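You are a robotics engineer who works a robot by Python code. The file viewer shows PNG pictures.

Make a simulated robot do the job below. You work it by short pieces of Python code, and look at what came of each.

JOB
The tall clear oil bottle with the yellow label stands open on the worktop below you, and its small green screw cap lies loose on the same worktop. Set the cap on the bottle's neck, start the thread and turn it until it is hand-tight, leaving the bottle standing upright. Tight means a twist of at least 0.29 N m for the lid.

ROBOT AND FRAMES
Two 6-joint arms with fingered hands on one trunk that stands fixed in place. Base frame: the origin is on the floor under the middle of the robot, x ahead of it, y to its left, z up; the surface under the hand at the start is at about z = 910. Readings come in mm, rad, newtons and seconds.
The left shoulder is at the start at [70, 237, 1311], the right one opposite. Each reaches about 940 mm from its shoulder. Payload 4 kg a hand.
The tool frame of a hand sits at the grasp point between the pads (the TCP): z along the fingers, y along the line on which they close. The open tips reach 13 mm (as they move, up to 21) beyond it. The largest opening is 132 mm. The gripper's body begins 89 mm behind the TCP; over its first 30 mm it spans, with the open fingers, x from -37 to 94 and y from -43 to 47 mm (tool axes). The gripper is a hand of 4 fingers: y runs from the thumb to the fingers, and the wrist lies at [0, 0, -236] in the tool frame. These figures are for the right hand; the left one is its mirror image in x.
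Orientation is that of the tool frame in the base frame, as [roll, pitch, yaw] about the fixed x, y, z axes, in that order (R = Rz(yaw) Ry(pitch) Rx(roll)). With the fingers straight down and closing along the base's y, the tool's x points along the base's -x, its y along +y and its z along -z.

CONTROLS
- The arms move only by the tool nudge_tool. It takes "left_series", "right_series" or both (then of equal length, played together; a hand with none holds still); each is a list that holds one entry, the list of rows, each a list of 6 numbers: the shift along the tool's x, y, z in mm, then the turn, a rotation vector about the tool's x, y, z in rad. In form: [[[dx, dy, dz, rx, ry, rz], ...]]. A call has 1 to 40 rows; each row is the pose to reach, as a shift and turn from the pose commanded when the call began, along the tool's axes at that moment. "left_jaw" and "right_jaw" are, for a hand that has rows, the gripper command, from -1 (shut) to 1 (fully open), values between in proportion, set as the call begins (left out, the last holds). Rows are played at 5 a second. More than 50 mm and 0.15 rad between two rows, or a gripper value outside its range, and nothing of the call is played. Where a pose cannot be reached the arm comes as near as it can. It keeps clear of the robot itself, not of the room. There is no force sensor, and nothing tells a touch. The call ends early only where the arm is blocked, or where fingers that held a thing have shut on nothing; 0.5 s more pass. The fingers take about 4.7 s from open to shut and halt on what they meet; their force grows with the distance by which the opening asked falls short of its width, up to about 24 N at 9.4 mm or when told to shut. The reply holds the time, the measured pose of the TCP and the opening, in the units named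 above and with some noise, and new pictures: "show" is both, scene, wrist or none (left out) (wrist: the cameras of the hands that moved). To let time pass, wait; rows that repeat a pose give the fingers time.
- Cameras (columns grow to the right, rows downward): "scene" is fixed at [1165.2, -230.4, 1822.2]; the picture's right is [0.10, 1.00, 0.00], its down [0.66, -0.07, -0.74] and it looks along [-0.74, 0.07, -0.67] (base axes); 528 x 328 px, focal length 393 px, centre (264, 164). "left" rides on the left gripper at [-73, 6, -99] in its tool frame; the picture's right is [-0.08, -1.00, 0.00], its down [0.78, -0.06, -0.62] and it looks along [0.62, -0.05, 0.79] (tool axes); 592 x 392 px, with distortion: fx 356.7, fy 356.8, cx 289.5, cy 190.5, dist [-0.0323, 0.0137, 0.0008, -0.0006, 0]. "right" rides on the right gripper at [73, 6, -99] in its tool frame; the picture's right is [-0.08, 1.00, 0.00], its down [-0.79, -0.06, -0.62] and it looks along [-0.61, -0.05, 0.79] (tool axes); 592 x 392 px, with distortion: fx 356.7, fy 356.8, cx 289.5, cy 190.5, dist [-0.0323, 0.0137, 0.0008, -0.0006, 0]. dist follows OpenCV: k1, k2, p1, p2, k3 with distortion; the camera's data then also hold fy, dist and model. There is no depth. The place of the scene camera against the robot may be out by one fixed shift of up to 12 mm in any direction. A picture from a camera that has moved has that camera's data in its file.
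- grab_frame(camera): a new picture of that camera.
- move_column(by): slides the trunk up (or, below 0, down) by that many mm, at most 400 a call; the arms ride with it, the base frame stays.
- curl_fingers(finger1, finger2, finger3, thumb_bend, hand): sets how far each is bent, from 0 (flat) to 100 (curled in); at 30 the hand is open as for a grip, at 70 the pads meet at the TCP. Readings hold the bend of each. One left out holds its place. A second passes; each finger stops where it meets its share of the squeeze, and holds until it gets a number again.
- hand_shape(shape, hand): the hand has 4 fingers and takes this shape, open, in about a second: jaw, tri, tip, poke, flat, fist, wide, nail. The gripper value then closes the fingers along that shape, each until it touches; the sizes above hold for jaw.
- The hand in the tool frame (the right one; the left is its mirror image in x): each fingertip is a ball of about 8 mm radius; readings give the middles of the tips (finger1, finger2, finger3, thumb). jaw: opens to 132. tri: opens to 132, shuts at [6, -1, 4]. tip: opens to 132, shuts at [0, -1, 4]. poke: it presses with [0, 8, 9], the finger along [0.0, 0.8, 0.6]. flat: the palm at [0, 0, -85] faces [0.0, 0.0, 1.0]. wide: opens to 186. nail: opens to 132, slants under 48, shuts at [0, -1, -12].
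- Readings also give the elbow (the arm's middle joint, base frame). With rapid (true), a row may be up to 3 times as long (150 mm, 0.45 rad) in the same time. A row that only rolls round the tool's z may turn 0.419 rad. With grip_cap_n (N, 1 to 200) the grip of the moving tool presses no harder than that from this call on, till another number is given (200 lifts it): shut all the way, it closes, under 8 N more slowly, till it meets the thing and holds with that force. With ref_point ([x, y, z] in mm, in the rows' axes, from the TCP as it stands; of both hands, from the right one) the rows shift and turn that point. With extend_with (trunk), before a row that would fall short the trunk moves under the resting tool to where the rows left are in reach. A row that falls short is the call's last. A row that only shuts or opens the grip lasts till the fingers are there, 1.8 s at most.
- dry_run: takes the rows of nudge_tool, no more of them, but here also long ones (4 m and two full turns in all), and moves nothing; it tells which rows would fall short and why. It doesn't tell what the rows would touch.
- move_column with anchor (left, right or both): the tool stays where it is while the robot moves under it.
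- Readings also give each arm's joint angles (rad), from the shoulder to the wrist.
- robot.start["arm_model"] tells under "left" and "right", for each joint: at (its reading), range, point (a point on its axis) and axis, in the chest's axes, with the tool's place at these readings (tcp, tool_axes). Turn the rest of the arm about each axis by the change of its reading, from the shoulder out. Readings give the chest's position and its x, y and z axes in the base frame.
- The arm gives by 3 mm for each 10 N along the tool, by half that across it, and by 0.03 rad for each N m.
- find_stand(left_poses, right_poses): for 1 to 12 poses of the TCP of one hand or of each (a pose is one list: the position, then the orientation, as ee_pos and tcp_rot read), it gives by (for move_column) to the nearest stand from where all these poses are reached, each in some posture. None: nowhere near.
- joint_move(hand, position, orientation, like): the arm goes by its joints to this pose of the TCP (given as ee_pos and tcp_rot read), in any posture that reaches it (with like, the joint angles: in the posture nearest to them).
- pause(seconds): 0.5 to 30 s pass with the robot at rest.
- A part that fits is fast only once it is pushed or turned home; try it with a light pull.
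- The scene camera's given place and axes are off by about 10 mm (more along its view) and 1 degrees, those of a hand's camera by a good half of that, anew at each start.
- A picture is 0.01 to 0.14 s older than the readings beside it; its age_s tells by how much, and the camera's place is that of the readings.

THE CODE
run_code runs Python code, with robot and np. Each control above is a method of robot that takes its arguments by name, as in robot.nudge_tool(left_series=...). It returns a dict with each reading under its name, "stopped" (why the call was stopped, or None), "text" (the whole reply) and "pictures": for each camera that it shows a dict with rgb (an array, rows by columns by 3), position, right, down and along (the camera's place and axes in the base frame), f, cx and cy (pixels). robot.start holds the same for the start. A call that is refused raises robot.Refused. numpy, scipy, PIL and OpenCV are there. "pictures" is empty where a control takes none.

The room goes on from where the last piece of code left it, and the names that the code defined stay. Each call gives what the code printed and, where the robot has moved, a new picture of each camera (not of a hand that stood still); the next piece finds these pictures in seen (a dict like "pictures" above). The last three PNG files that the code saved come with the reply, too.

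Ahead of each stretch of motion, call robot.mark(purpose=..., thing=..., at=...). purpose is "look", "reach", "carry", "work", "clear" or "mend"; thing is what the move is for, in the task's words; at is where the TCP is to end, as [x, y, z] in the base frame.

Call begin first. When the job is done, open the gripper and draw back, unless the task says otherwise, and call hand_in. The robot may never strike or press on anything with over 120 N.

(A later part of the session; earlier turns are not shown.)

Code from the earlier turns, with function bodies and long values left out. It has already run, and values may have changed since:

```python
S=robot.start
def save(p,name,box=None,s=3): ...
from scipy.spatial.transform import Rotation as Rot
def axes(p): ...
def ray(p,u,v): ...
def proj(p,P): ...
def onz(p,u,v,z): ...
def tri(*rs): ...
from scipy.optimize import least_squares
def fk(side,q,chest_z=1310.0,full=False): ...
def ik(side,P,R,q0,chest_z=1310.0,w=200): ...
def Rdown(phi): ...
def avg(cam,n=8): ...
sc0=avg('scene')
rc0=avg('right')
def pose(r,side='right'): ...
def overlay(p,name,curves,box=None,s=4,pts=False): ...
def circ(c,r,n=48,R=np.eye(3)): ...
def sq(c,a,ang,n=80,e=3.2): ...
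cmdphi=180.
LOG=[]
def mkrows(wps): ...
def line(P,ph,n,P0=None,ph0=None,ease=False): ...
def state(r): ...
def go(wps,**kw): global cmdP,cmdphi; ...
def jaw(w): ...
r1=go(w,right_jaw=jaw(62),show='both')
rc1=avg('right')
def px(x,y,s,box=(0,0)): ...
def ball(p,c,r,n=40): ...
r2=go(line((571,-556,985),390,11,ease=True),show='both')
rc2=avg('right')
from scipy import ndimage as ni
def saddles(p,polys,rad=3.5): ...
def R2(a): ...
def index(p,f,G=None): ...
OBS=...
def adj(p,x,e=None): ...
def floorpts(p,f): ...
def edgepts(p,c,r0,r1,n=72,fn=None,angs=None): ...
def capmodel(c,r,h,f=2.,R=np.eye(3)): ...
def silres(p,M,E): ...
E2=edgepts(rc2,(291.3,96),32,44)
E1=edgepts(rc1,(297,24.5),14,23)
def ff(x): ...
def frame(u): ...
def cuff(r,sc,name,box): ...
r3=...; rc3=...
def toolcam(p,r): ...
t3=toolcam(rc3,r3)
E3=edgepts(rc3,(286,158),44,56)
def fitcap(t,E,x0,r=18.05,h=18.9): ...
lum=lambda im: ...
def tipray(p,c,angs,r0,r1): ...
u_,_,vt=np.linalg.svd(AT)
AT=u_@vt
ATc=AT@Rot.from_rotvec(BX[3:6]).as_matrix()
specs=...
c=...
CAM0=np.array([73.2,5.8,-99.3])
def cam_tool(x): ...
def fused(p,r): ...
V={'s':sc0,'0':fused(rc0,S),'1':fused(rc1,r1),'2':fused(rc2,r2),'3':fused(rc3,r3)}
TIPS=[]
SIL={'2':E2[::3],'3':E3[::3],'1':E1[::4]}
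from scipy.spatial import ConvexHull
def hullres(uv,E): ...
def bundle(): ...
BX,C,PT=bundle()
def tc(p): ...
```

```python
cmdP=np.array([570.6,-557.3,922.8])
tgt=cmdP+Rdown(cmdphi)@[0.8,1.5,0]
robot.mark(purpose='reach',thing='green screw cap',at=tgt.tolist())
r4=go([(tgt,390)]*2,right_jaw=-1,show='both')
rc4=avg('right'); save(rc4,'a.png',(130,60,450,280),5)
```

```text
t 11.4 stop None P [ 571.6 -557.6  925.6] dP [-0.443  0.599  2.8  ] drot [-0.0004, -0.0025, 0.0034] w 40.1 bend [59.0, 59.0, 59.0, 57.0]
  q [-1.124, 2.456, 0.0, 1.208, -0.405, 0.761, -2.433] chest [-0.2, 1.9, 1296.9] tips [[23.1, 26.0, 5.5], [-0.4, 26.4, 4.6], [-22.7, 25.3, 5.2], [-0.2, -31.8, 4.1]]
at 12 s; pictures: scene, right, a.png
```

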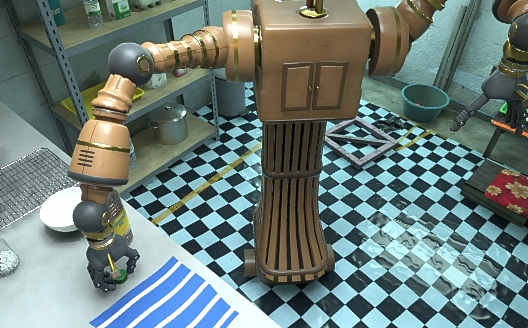

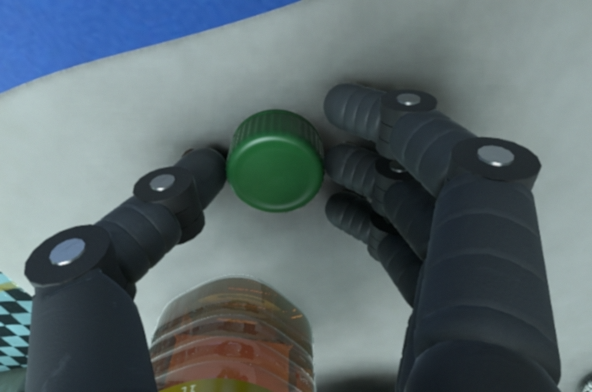

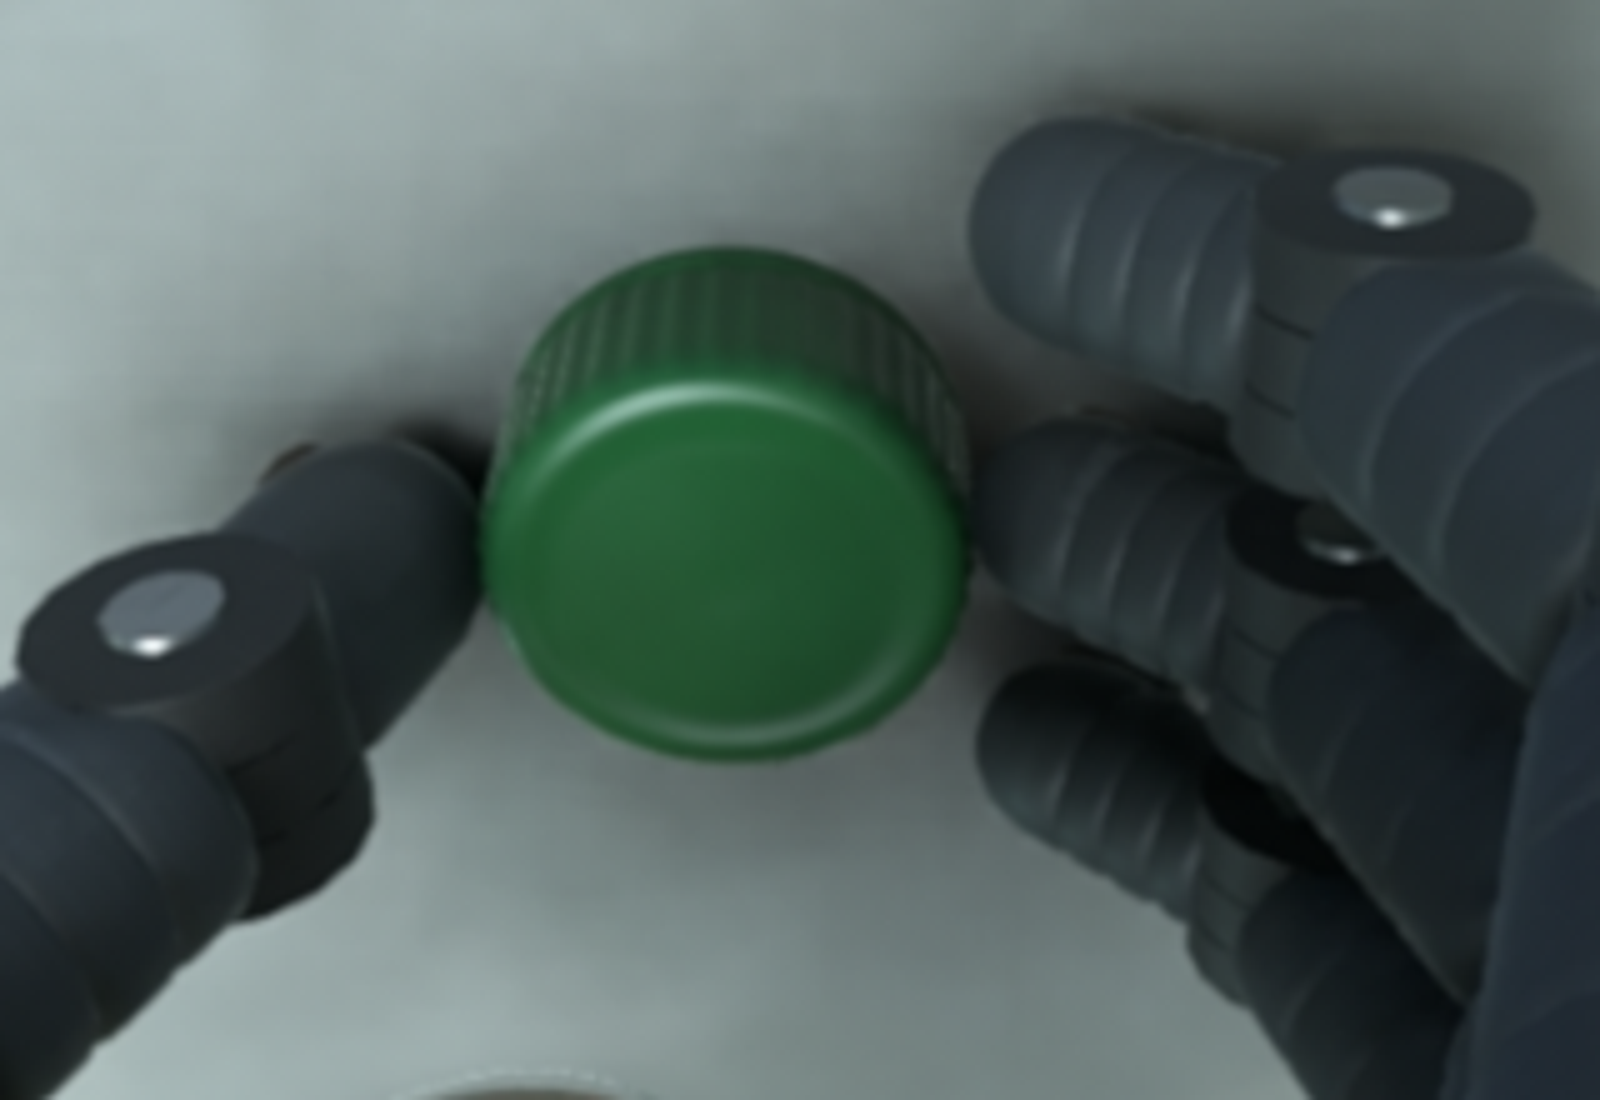

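```python
r5=robot.pause(seconds=0.5); state(r5)
for r in (r3,r4,r5): print(fk('right',np.array(r['right_joint angles']),1295)[0])
rc5=avg('right'); save(rc5,'a.png',(130,60,450,280),5); print(rc4['position'],rc5['position'])
```

```text
t 12.1 stop None P [ 571.2 -557.7  924.2] dP [-0.843  0.499  1.4  ] drot [-0.0021, -0.0035, 0.0034] w 31.8 bend [64.0, 61.0, 64.0, 58.0]
  q [-1.122, 2.456, 0.0, 1.21, -0.41, 0.757, -2.429] chest [-1.5, 0.5, 1296.3] tips [[22.9, 17.3, 5.3], [-0.3, 22.9, 4.9], [-22.9, 17.8, 4.6], [-0.2, -31.8, 4.1]]
[ 570.868 -559.585  922.151]
[ 571.748 -558.392  923.107]
[ 572.454 -558.808  923.635]
[ 638.5 -524.4 1023.5] [ 640.1 -526.4 1023. ]
at 12 s; pictures: scene, right, a.png
```

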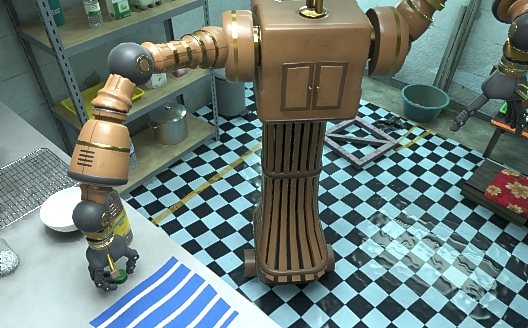

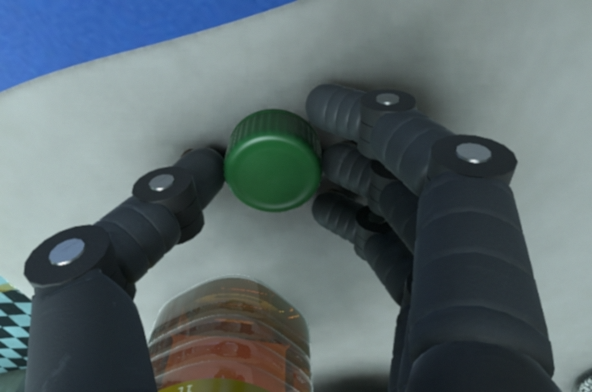

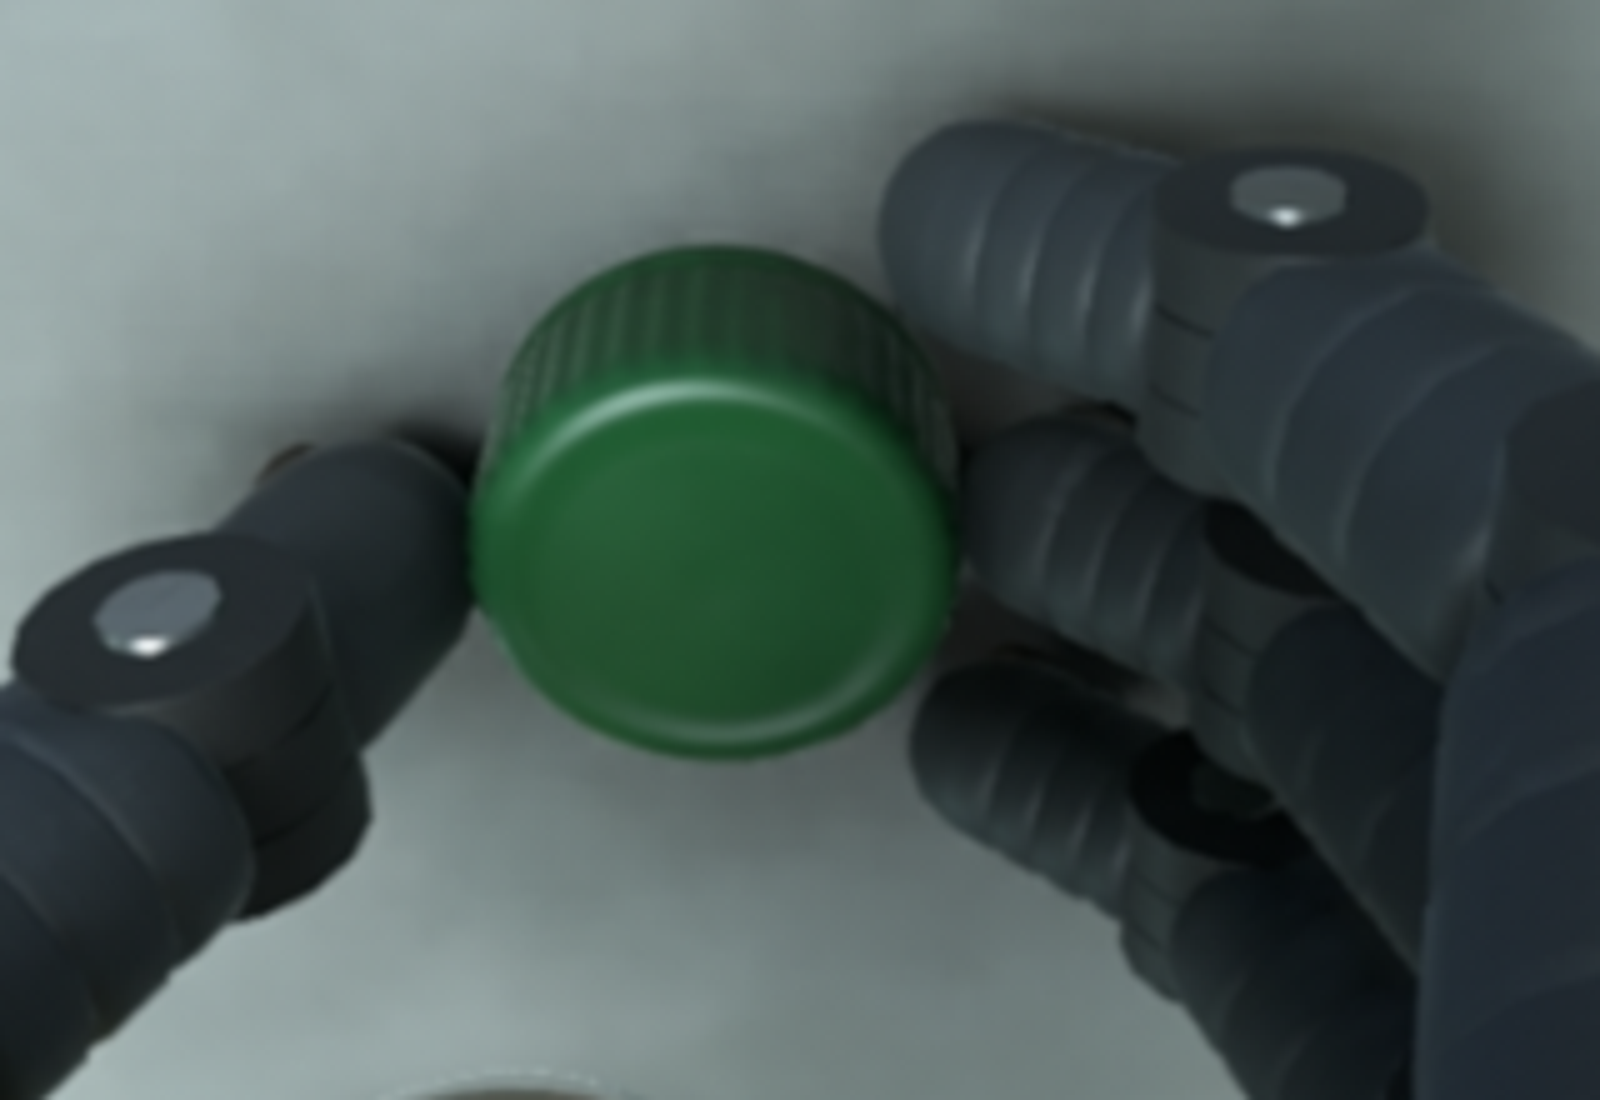

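```python
robot.mark(purpose='carry',thing='green screw cap',at=[453,-583,1195])
x,y,z=cmdP
zs=[4,12,26,48,78,112,148,184,218,248]
w=[((x,y,z+d),390+max(0,i-3)*2.5) for i,d in enumerate(zs)]
w+=[((568,-559,1194),408),((560,-561,1211),411),((548,-563,1222),414),((536,-566,1227),417),((528,-567,1228),420)]
d=robot.dry_run(right_series=[mkrows(w)])['text']; print(d)
if d.startswith('every'):
    r6=go(w,show='both'); rc6=avg('right'); sc6=avg('scene'); save(rc6,'a.png',(130,60,450,340),5); save(sc6,'b.png',(30,110,170,270),6)
```

```text
every row is in reach
right fingertips at the last pose, as now bent (base frame): [[554.0, -556.0, 1221.0], [547.0, -579.0, 1221.0], [531.0, -597.0, 1221.0], [501.0, -552.0, 1222.0]]
t 15.6 stop None P [ 527.8 -569.1 1225.2] dP [-0.2 -2.1 -2.8] drot [-0.0032, -0.0035, -0.0012] w 23.1 bend [71.0, 62.0, 71.0, 59.0]
  q [-0.398, 2.354, 0.0, 1.339, -0.738, 1.339, -2.784] chest [0.1, -0.5, 1296.2] tips [[23.0, 6.3, 4.8], [-0.3, 21.8, 5.5], [-23.7, 6.2, 3.7], [0.1, -26.0, 2.3]]
at 16 s; pictures: scene, right, a.png, b.png
```

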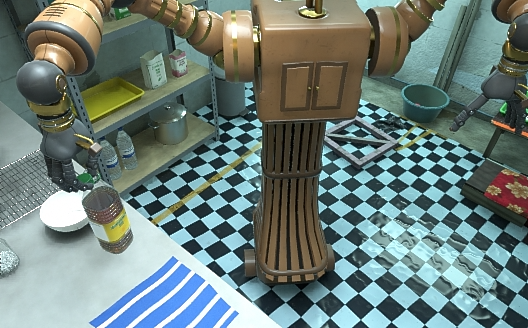

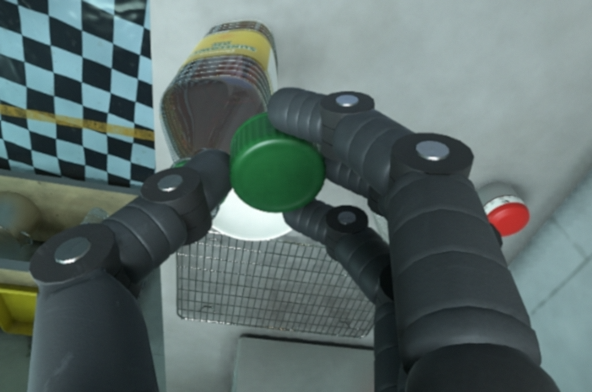

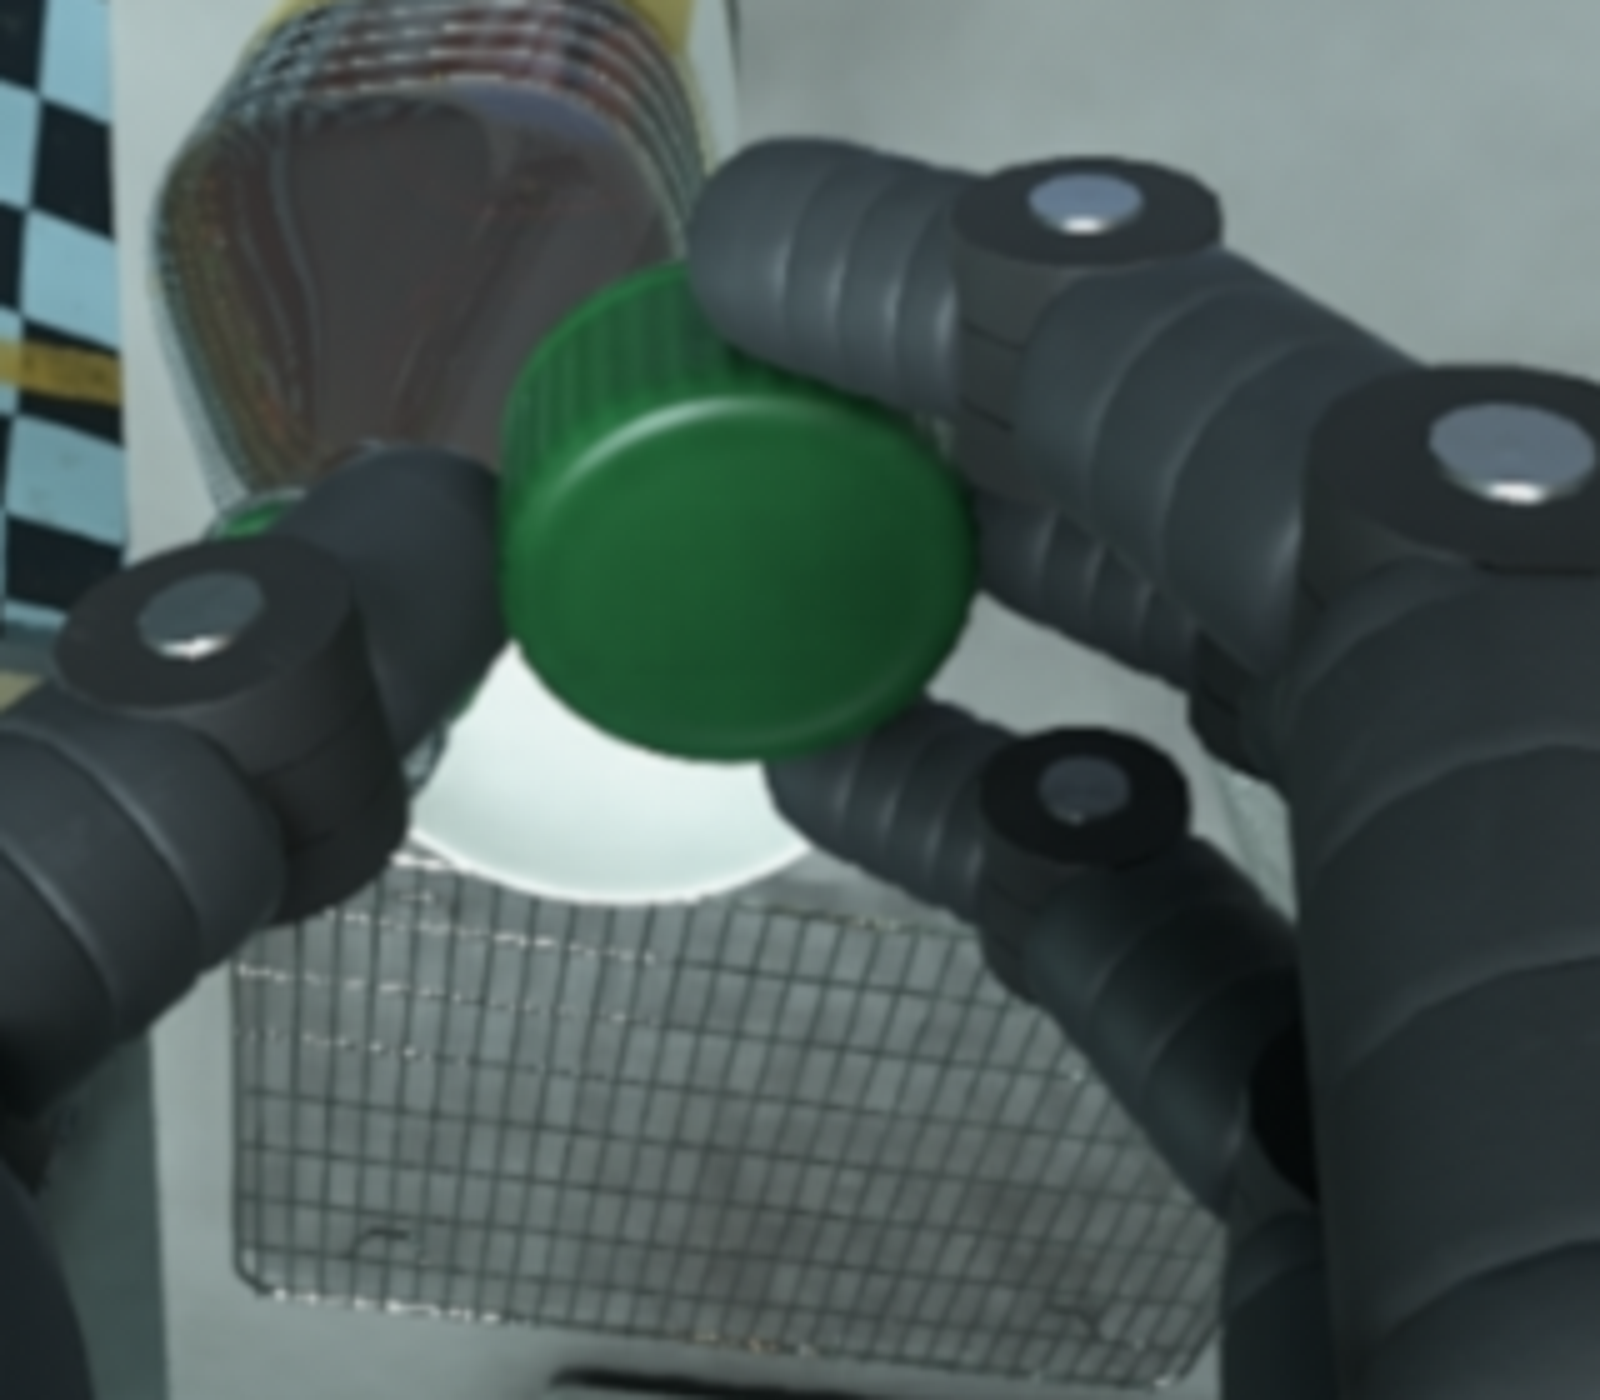

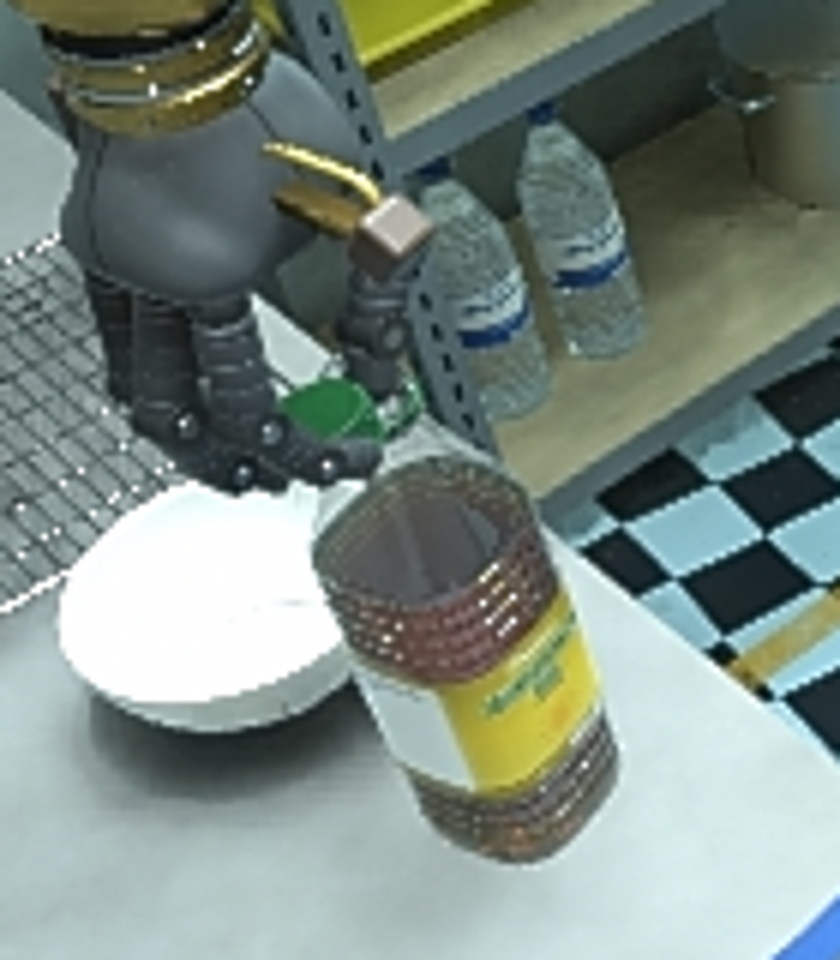

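```python
def enh(p,name,box,s,gain=2.2,curves=None):
    im=np.asarray(p['rgb'],float); im=im+1.2*(im-ni.gaussian_filter(im,(1.5,1.5,0)))
    q=dict(p); q['rgb']=np.clip(im*gain,0,255); overlay(q,name,curves or [],box,s)
enh(tc(rc6),'a.png',(215,95,345,225),9); enh(tc(rc3),'b.png',(215,95,345,225),9); enh(tc(rc5),'c.png',(215,95,345,225),9)
```

```text
at 16 s; pictures: a.png, b.png, c.png
```

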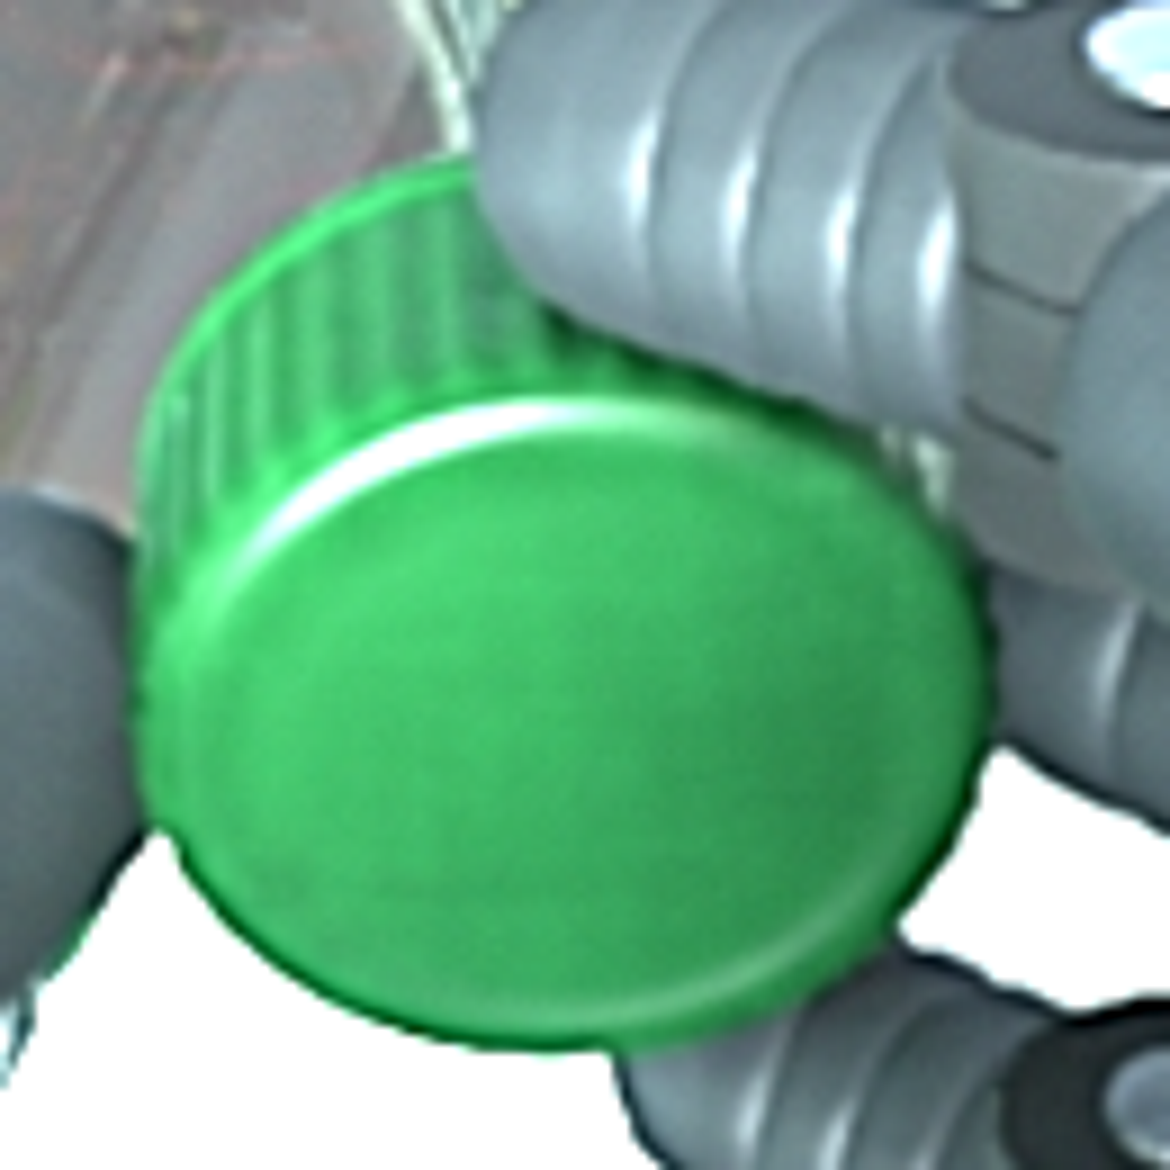

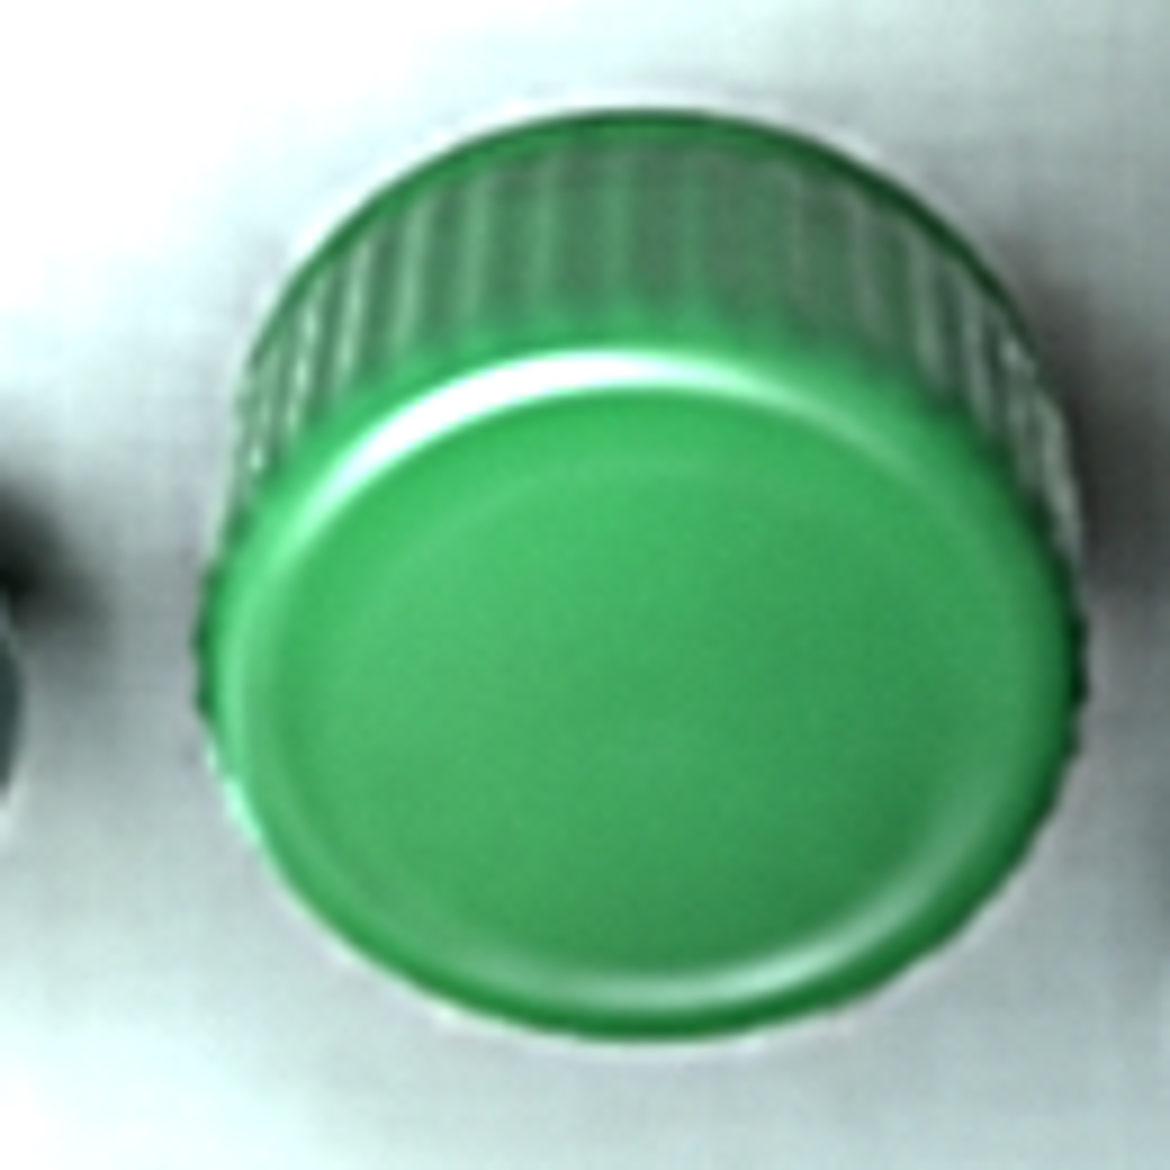

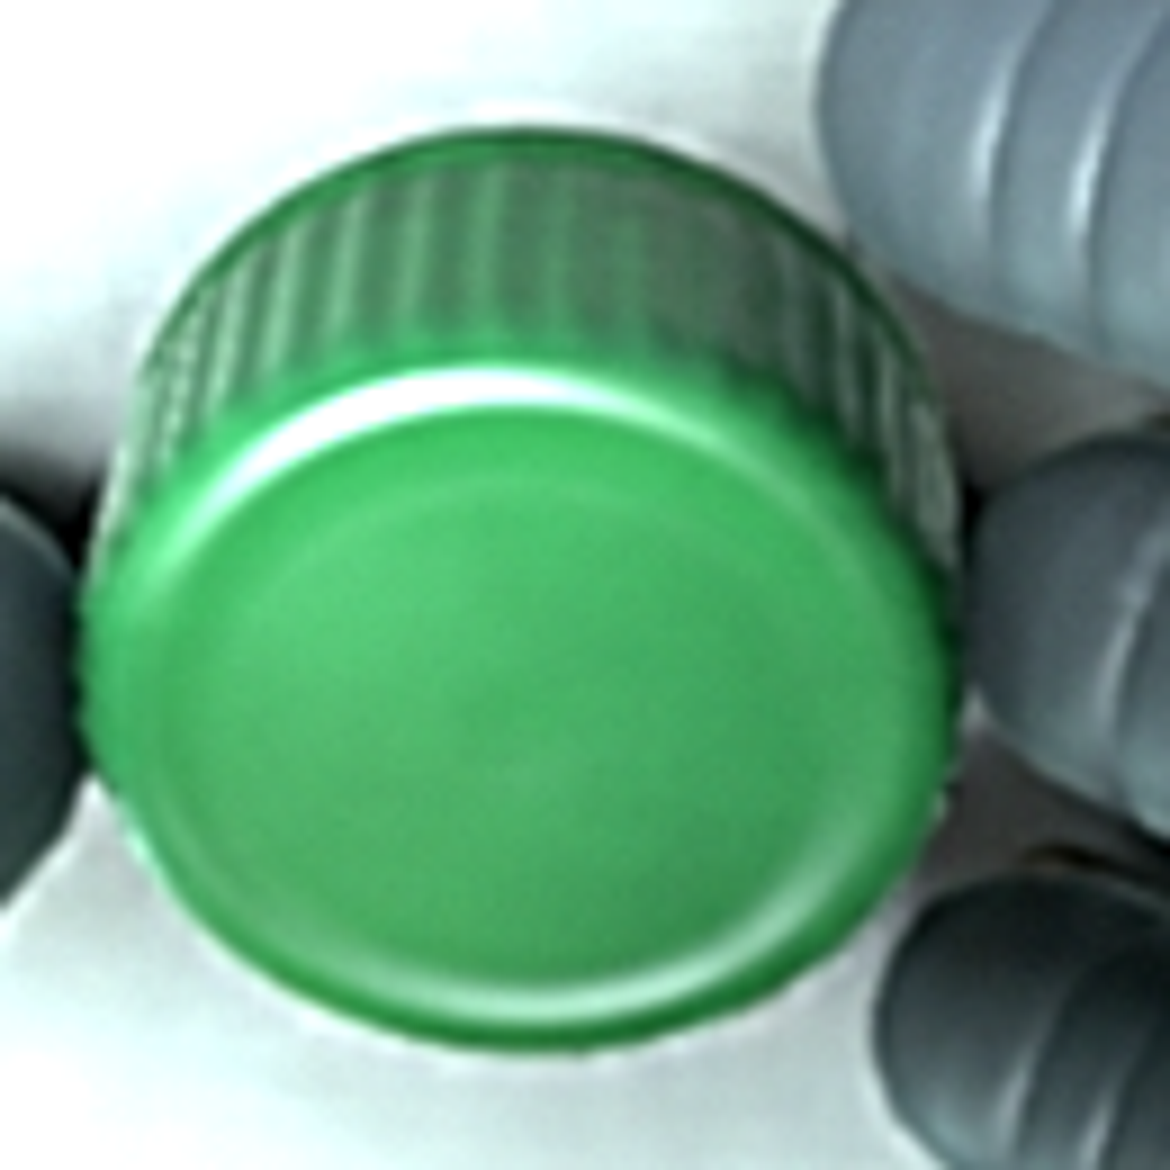

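```python
def radial(p,c,angs,r0,r1,mode):
    im=np.asarray(p['rgb'],float); out=[]
    for t in np.radians(angs):
        rr=np.arange(r0,r1,.1); a=np.array([ni.map_coordinates(im[...,k],[c[1]+rr*np.sin(t),c[0]+rr*np.cos(t)],order=3) for k in range(3)])
        d=np.linalg.norm(ni.gaussian_filter1d(a,4,axis=1,order=1),axis=0); r=rr[d.argmax()]
        out.append((c[0]+r*np.cos(t),c[1]+r*np.sin(t)))
    return np.array(out)
def snap(p,pts,c,mode,w=3.):
    im=np.asarray(p['rgb'],float); out=[]
    for q in pts:
        q=np.array(q,float); n=q-c; n/=np.linalg.norm(n); rr=np.arange(-w-2,w+2,.1); X=q+rr[:,None]*n
        a=np.array([ni.map_coordinates(im[...,k],[X[:,1],X[:,0]],order=3) for k in range(3)])
        d=np.linalg.norm(ni.gaussian_filter1d(a,5,axis=1,order=1),axis=0) if mode=='edge' else -ni.gaussian_filter1d(a[0],10,order=2,mode='nearest')
        d[np.abs(rr)>w]=-1e9; out.append(X[d.argmax()])
    return np.array(out)
B=(215,95); pp=lambda L:[px(x,y,9,B) for x,y in L]
e3=snap(rc3,pp([(640,105),(540,115),(440,153),(350,222),(270,320),(740,120),(840,160),(930,228),(1000,305),(198,620),(198,690),(250,850),(330,935),(430,1000),(540,1035),(650,1045),(760,1030),(870,985),(970,910),(1040,820),(1085,700),(1087,630)]),(286,160),'edge',2)
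h3=snap(rc3,pp([(320,510),(380,448),(450,405),(530,378),(620,368),(710,375),(790,402),(860,438),(640,998),(730,988),(820,957),(890,912),(560,990)]),(286,171),'ridge',2)
e6=snap(rc6,pp([(430,160),(360,185),(290,228),(220,290),(165,370),(140,450),(130,600),(130,700),(140,770),(185,860),(240,930),(320,992),(420,1035),(520,1052),(590,1054),(700,1040),(790,1005),(925,890),(965,830),(995,700),(990,630)]),(277,162),'edge',2)
h6=snap(rc6,pp([(235,572),(290,515),(360,467),(440,432),(520,413),(600,412),(680,420),(600,1010),(680,1000),(750,975),(820,930)]),(277,174),'ridge',2)
def Rcap(a): return Rot.from_rotvec([a[0],a[1],0]).as_matrix()@np.diag([1.,-1,-1])
def capres(t,ps,m,e,h):
    R=Rcap(ps[3:5]); M=np.vstack([capmodel(ps[:3],m[0],3,2.,R),circ(ps[:3]-R[:,2]*m[2],m[1],120,R)])
    r=hullres(proj(t,M),e)
    if len(h): r=np.r_[r,hullres(proj(t,circ(ps[:3]+R@[m[4],m[5],0],m[3],120,R)),h)]
    return r
t=cam_tool(BX)
s=least_squares(lambda x:np.r_[capres(t,np.r_[x[:3],0,0],x[3:],e3,h3),(x[2]+2.4)*3],[.8,1.7,-2.4,18,18,17,15,0,0],loss='soft_l1',f_scale=.3); print(s.x,np.abs(s.fun).mean()); CM=s.x[3:]
s=least_squares(lambda x:capres(t,x,CM,e3,h3),[0,0,0,0,0],loss='soft_l1',f_scale=.3); print('table',s.x[:3],np.degrees(s.x[3:]))
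s=least_squares(lambda x:capres(t,x,CM,e6,h6),[0,0,0,0,0],loss='soft_l1',f_scale=.3); print('held',s.x[:3],np.degrees(s.x[3:]),np.abs(s.fun).mean()); CP=s.x
s=least_squares(lambda x:capres(t,x,CM,e6,[]),[0,0,0,0,0],loss='soft_l1',f_scale=.3); print('held sil only',s.x[:3],np.degrees(s.x[3:]),np.abs(s.fun).mean())
def capcurves(ps):
    R=Rcap(ps[3:5]); return [circ(ps[:3]-R[:,2]*2,CM[0],90,R),circ(ps[:3]-R[:,2]*CM[2],CM[1],90,R),circ(ps[:3]+R@[CM[4],CM[5],0],CM[3],90,R)]
print('bottom centre',CP[:3]-Rcap(CP[3:])[:,2]*CM[2])
enh(tc(rc6),'a.png',(215,95,345,225),9,curves=capcurves(CP))
```

```text
[ 0.977  1.784 -2.4   18.195 18.468 17.45  15.22   0.735  0.235] 0.1707112284641631
table [ 0.976  1.759 -2.385] [-0.205 -0.088]
held [-1.157 -1.134 -1.166] [5.594 1.038] 0.26579592140317243
held sil only [-1.246 -0.984 -0.842] [6.863 0.602] 0.25456053098902
bottom centre [-0.842 -2.835 16.197]
at 16 s; pictures: a.png
```

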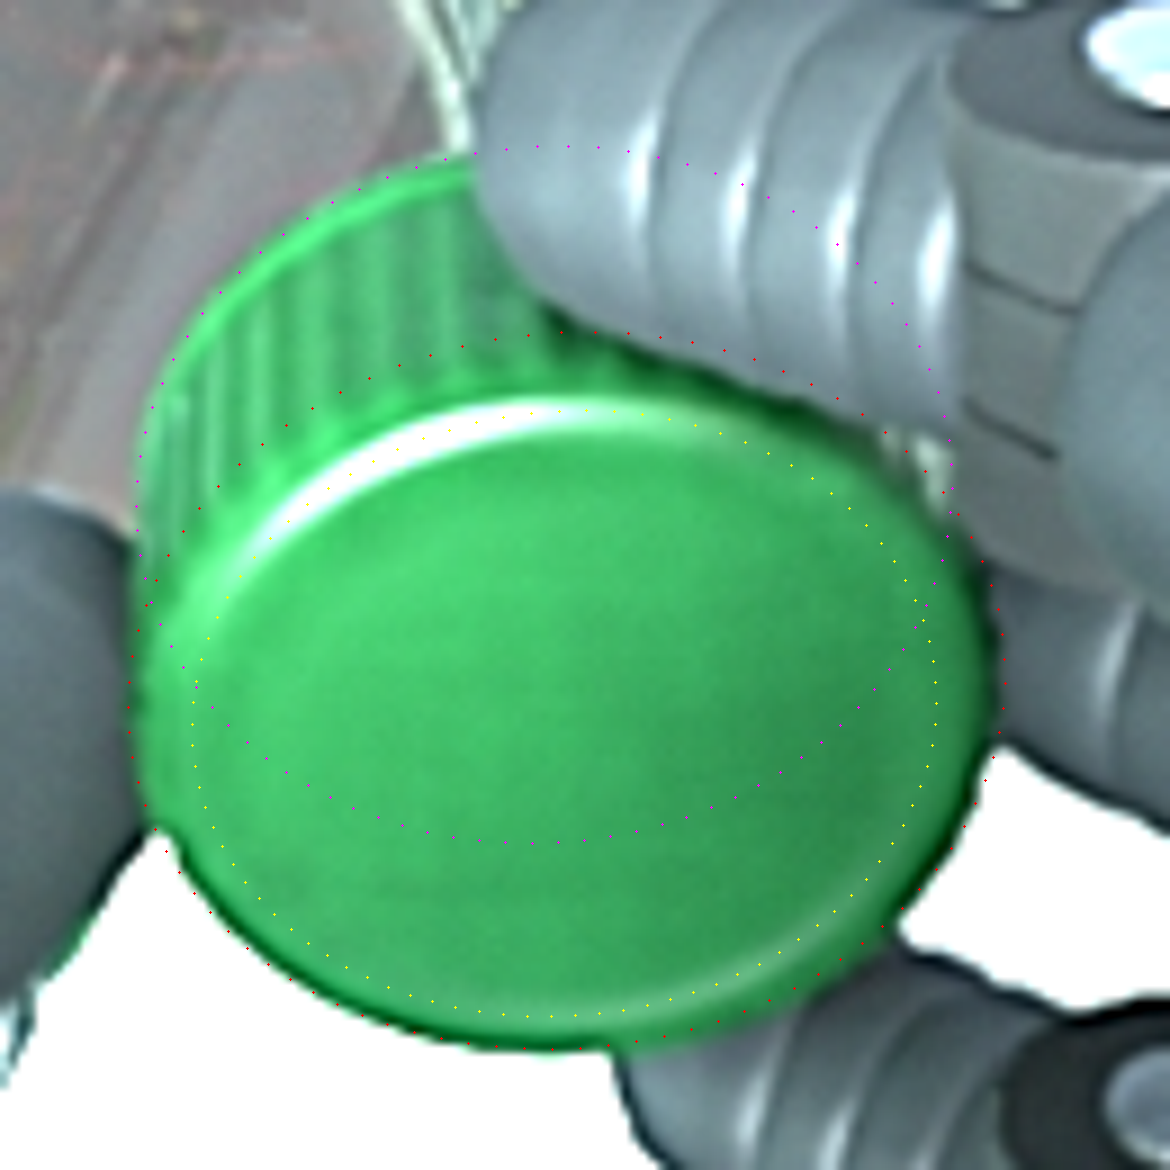

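```python
cmdP=cmdP+[-0.1,-1.1,-3.3]; cmdR=Rdown(cmdphi)
def mk(wps):
    return [list(map(float,np.r_[cmdR.T@(np.array(P,float)-cmdP),Rot.from_matrix(cmdR.T@R).as_rotvec()])) for P,R in wps]
def state(r):
    P,R=pose(r); e=Rot.from_matrix(R@cmdR.T).as_rotvec()
    pf,Rf=fk('right',np.array(r['right_joint angles']),1295)
    print('t',r['time_s'],'stop',r['stopped'],'P',P,'dP',P-cmdP,'drot',e.round(4).tolist(),'w',r['right_width'],'bend',r['right_bend'])
    print('  fk dP',pf-cmdP,Rot.from_matrix(Rf@cmdR.T).as_rotvec().round(4).tolist(),'q',r['right_joint angles'],'chest',r['chest position'],'\n  tips',r['right_fingertips'])
def go(wps,**kw):
    global cmdP,cmdR
    r=robot.nudge_tool(right_series=[mk(wps)],**kw)
    cmdP=np.array(wps[-1][0],float); cmdR=wps[-1][1]; LOG.append((cmdP.copy(),cmdR,r)); state(r)
    if r['stopped']: print(r['text'])
    return r
def seg(P,R,n,ease=True):
    t=np.arange(1,n+1)/n
    if ease: t=0.5*t+0.5*(1-np.cos(np.pi*t))/2
    v=Rot.from_matrix(cmdR.T@R).as_rotvec()
    return [(cmdP+(np.array(P)-cmdP)*s,cmdR@Rot.from_rotvec(v*s).as_matrix()) for s in t]
def toolfor(bot,phi,ps):
    R=Rdown(phi)@Rot.from_rotvec([ps[3],ps[4],0]).as_matrix().T
    b=ps[:3]-Rcap(ps[3:])[:,2]*CM[2]
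    return np.array(bot,float)-R@b,R
CP[3]=np.radians(6.0); CP[4]=np.radians(.8)
NK=PT['ring'].copy()
w=seg(*toolfor((NK[0],NK[1],1208),432,CP),6)
d=robot.dry_run(right_series=[mk(w)])['text']; print(d)
if d.startswith('every'):
    r7=go(w,show='both'); rc7=avg('right'); sc7=avg('scene')
    F7=adj(fused(rc7,r7),BX[:6])
    enh(F7,'a.png',(215,45,355,225),7,1.6,[circ(NK,18,60),circ(NK+[0,0,17.5],15.3,60)]); save(sc7,'b.png',(30,110,170,270),6)
    enh(tc(rc7),'c.png',(215,95,345,225),9,curves=capcurves(CP))
```

```text
every row is in reach
right fingertips at the last pose, as now bent (base frame): [[466.0, -562.0, 1222.0], [475.0, -589.0, 1223.0], [453.0, -606.0, 1223.0], [430.0, -574.0, 1220.0]]
t 17.3 stop None P [ 455.  -581.3 1225.7] dP [0.53  0.687 1.308] drot [-0.0, 0.0001, -0.0049] w 22.7 bend [71.0, 62.0, 71.0, 59.0]
  fk dP [-1.228  0.133  0.317] [-0.0006, -0.0002, -0.0049] q [0.089, 1.946, 0.0, 1.66, -1.244, 1.536, -2.74] chest [0.3, -0.8, 1296.2] 
  tips [[22.6, 4.7, 4.6], [-0.3, 21.8, 5.5], [-23.7, 6.2, 3.7], [0.1, -26.0, 2.3]]
at 17 s; pictures: scene, right, a.png, b.png, c.png
```

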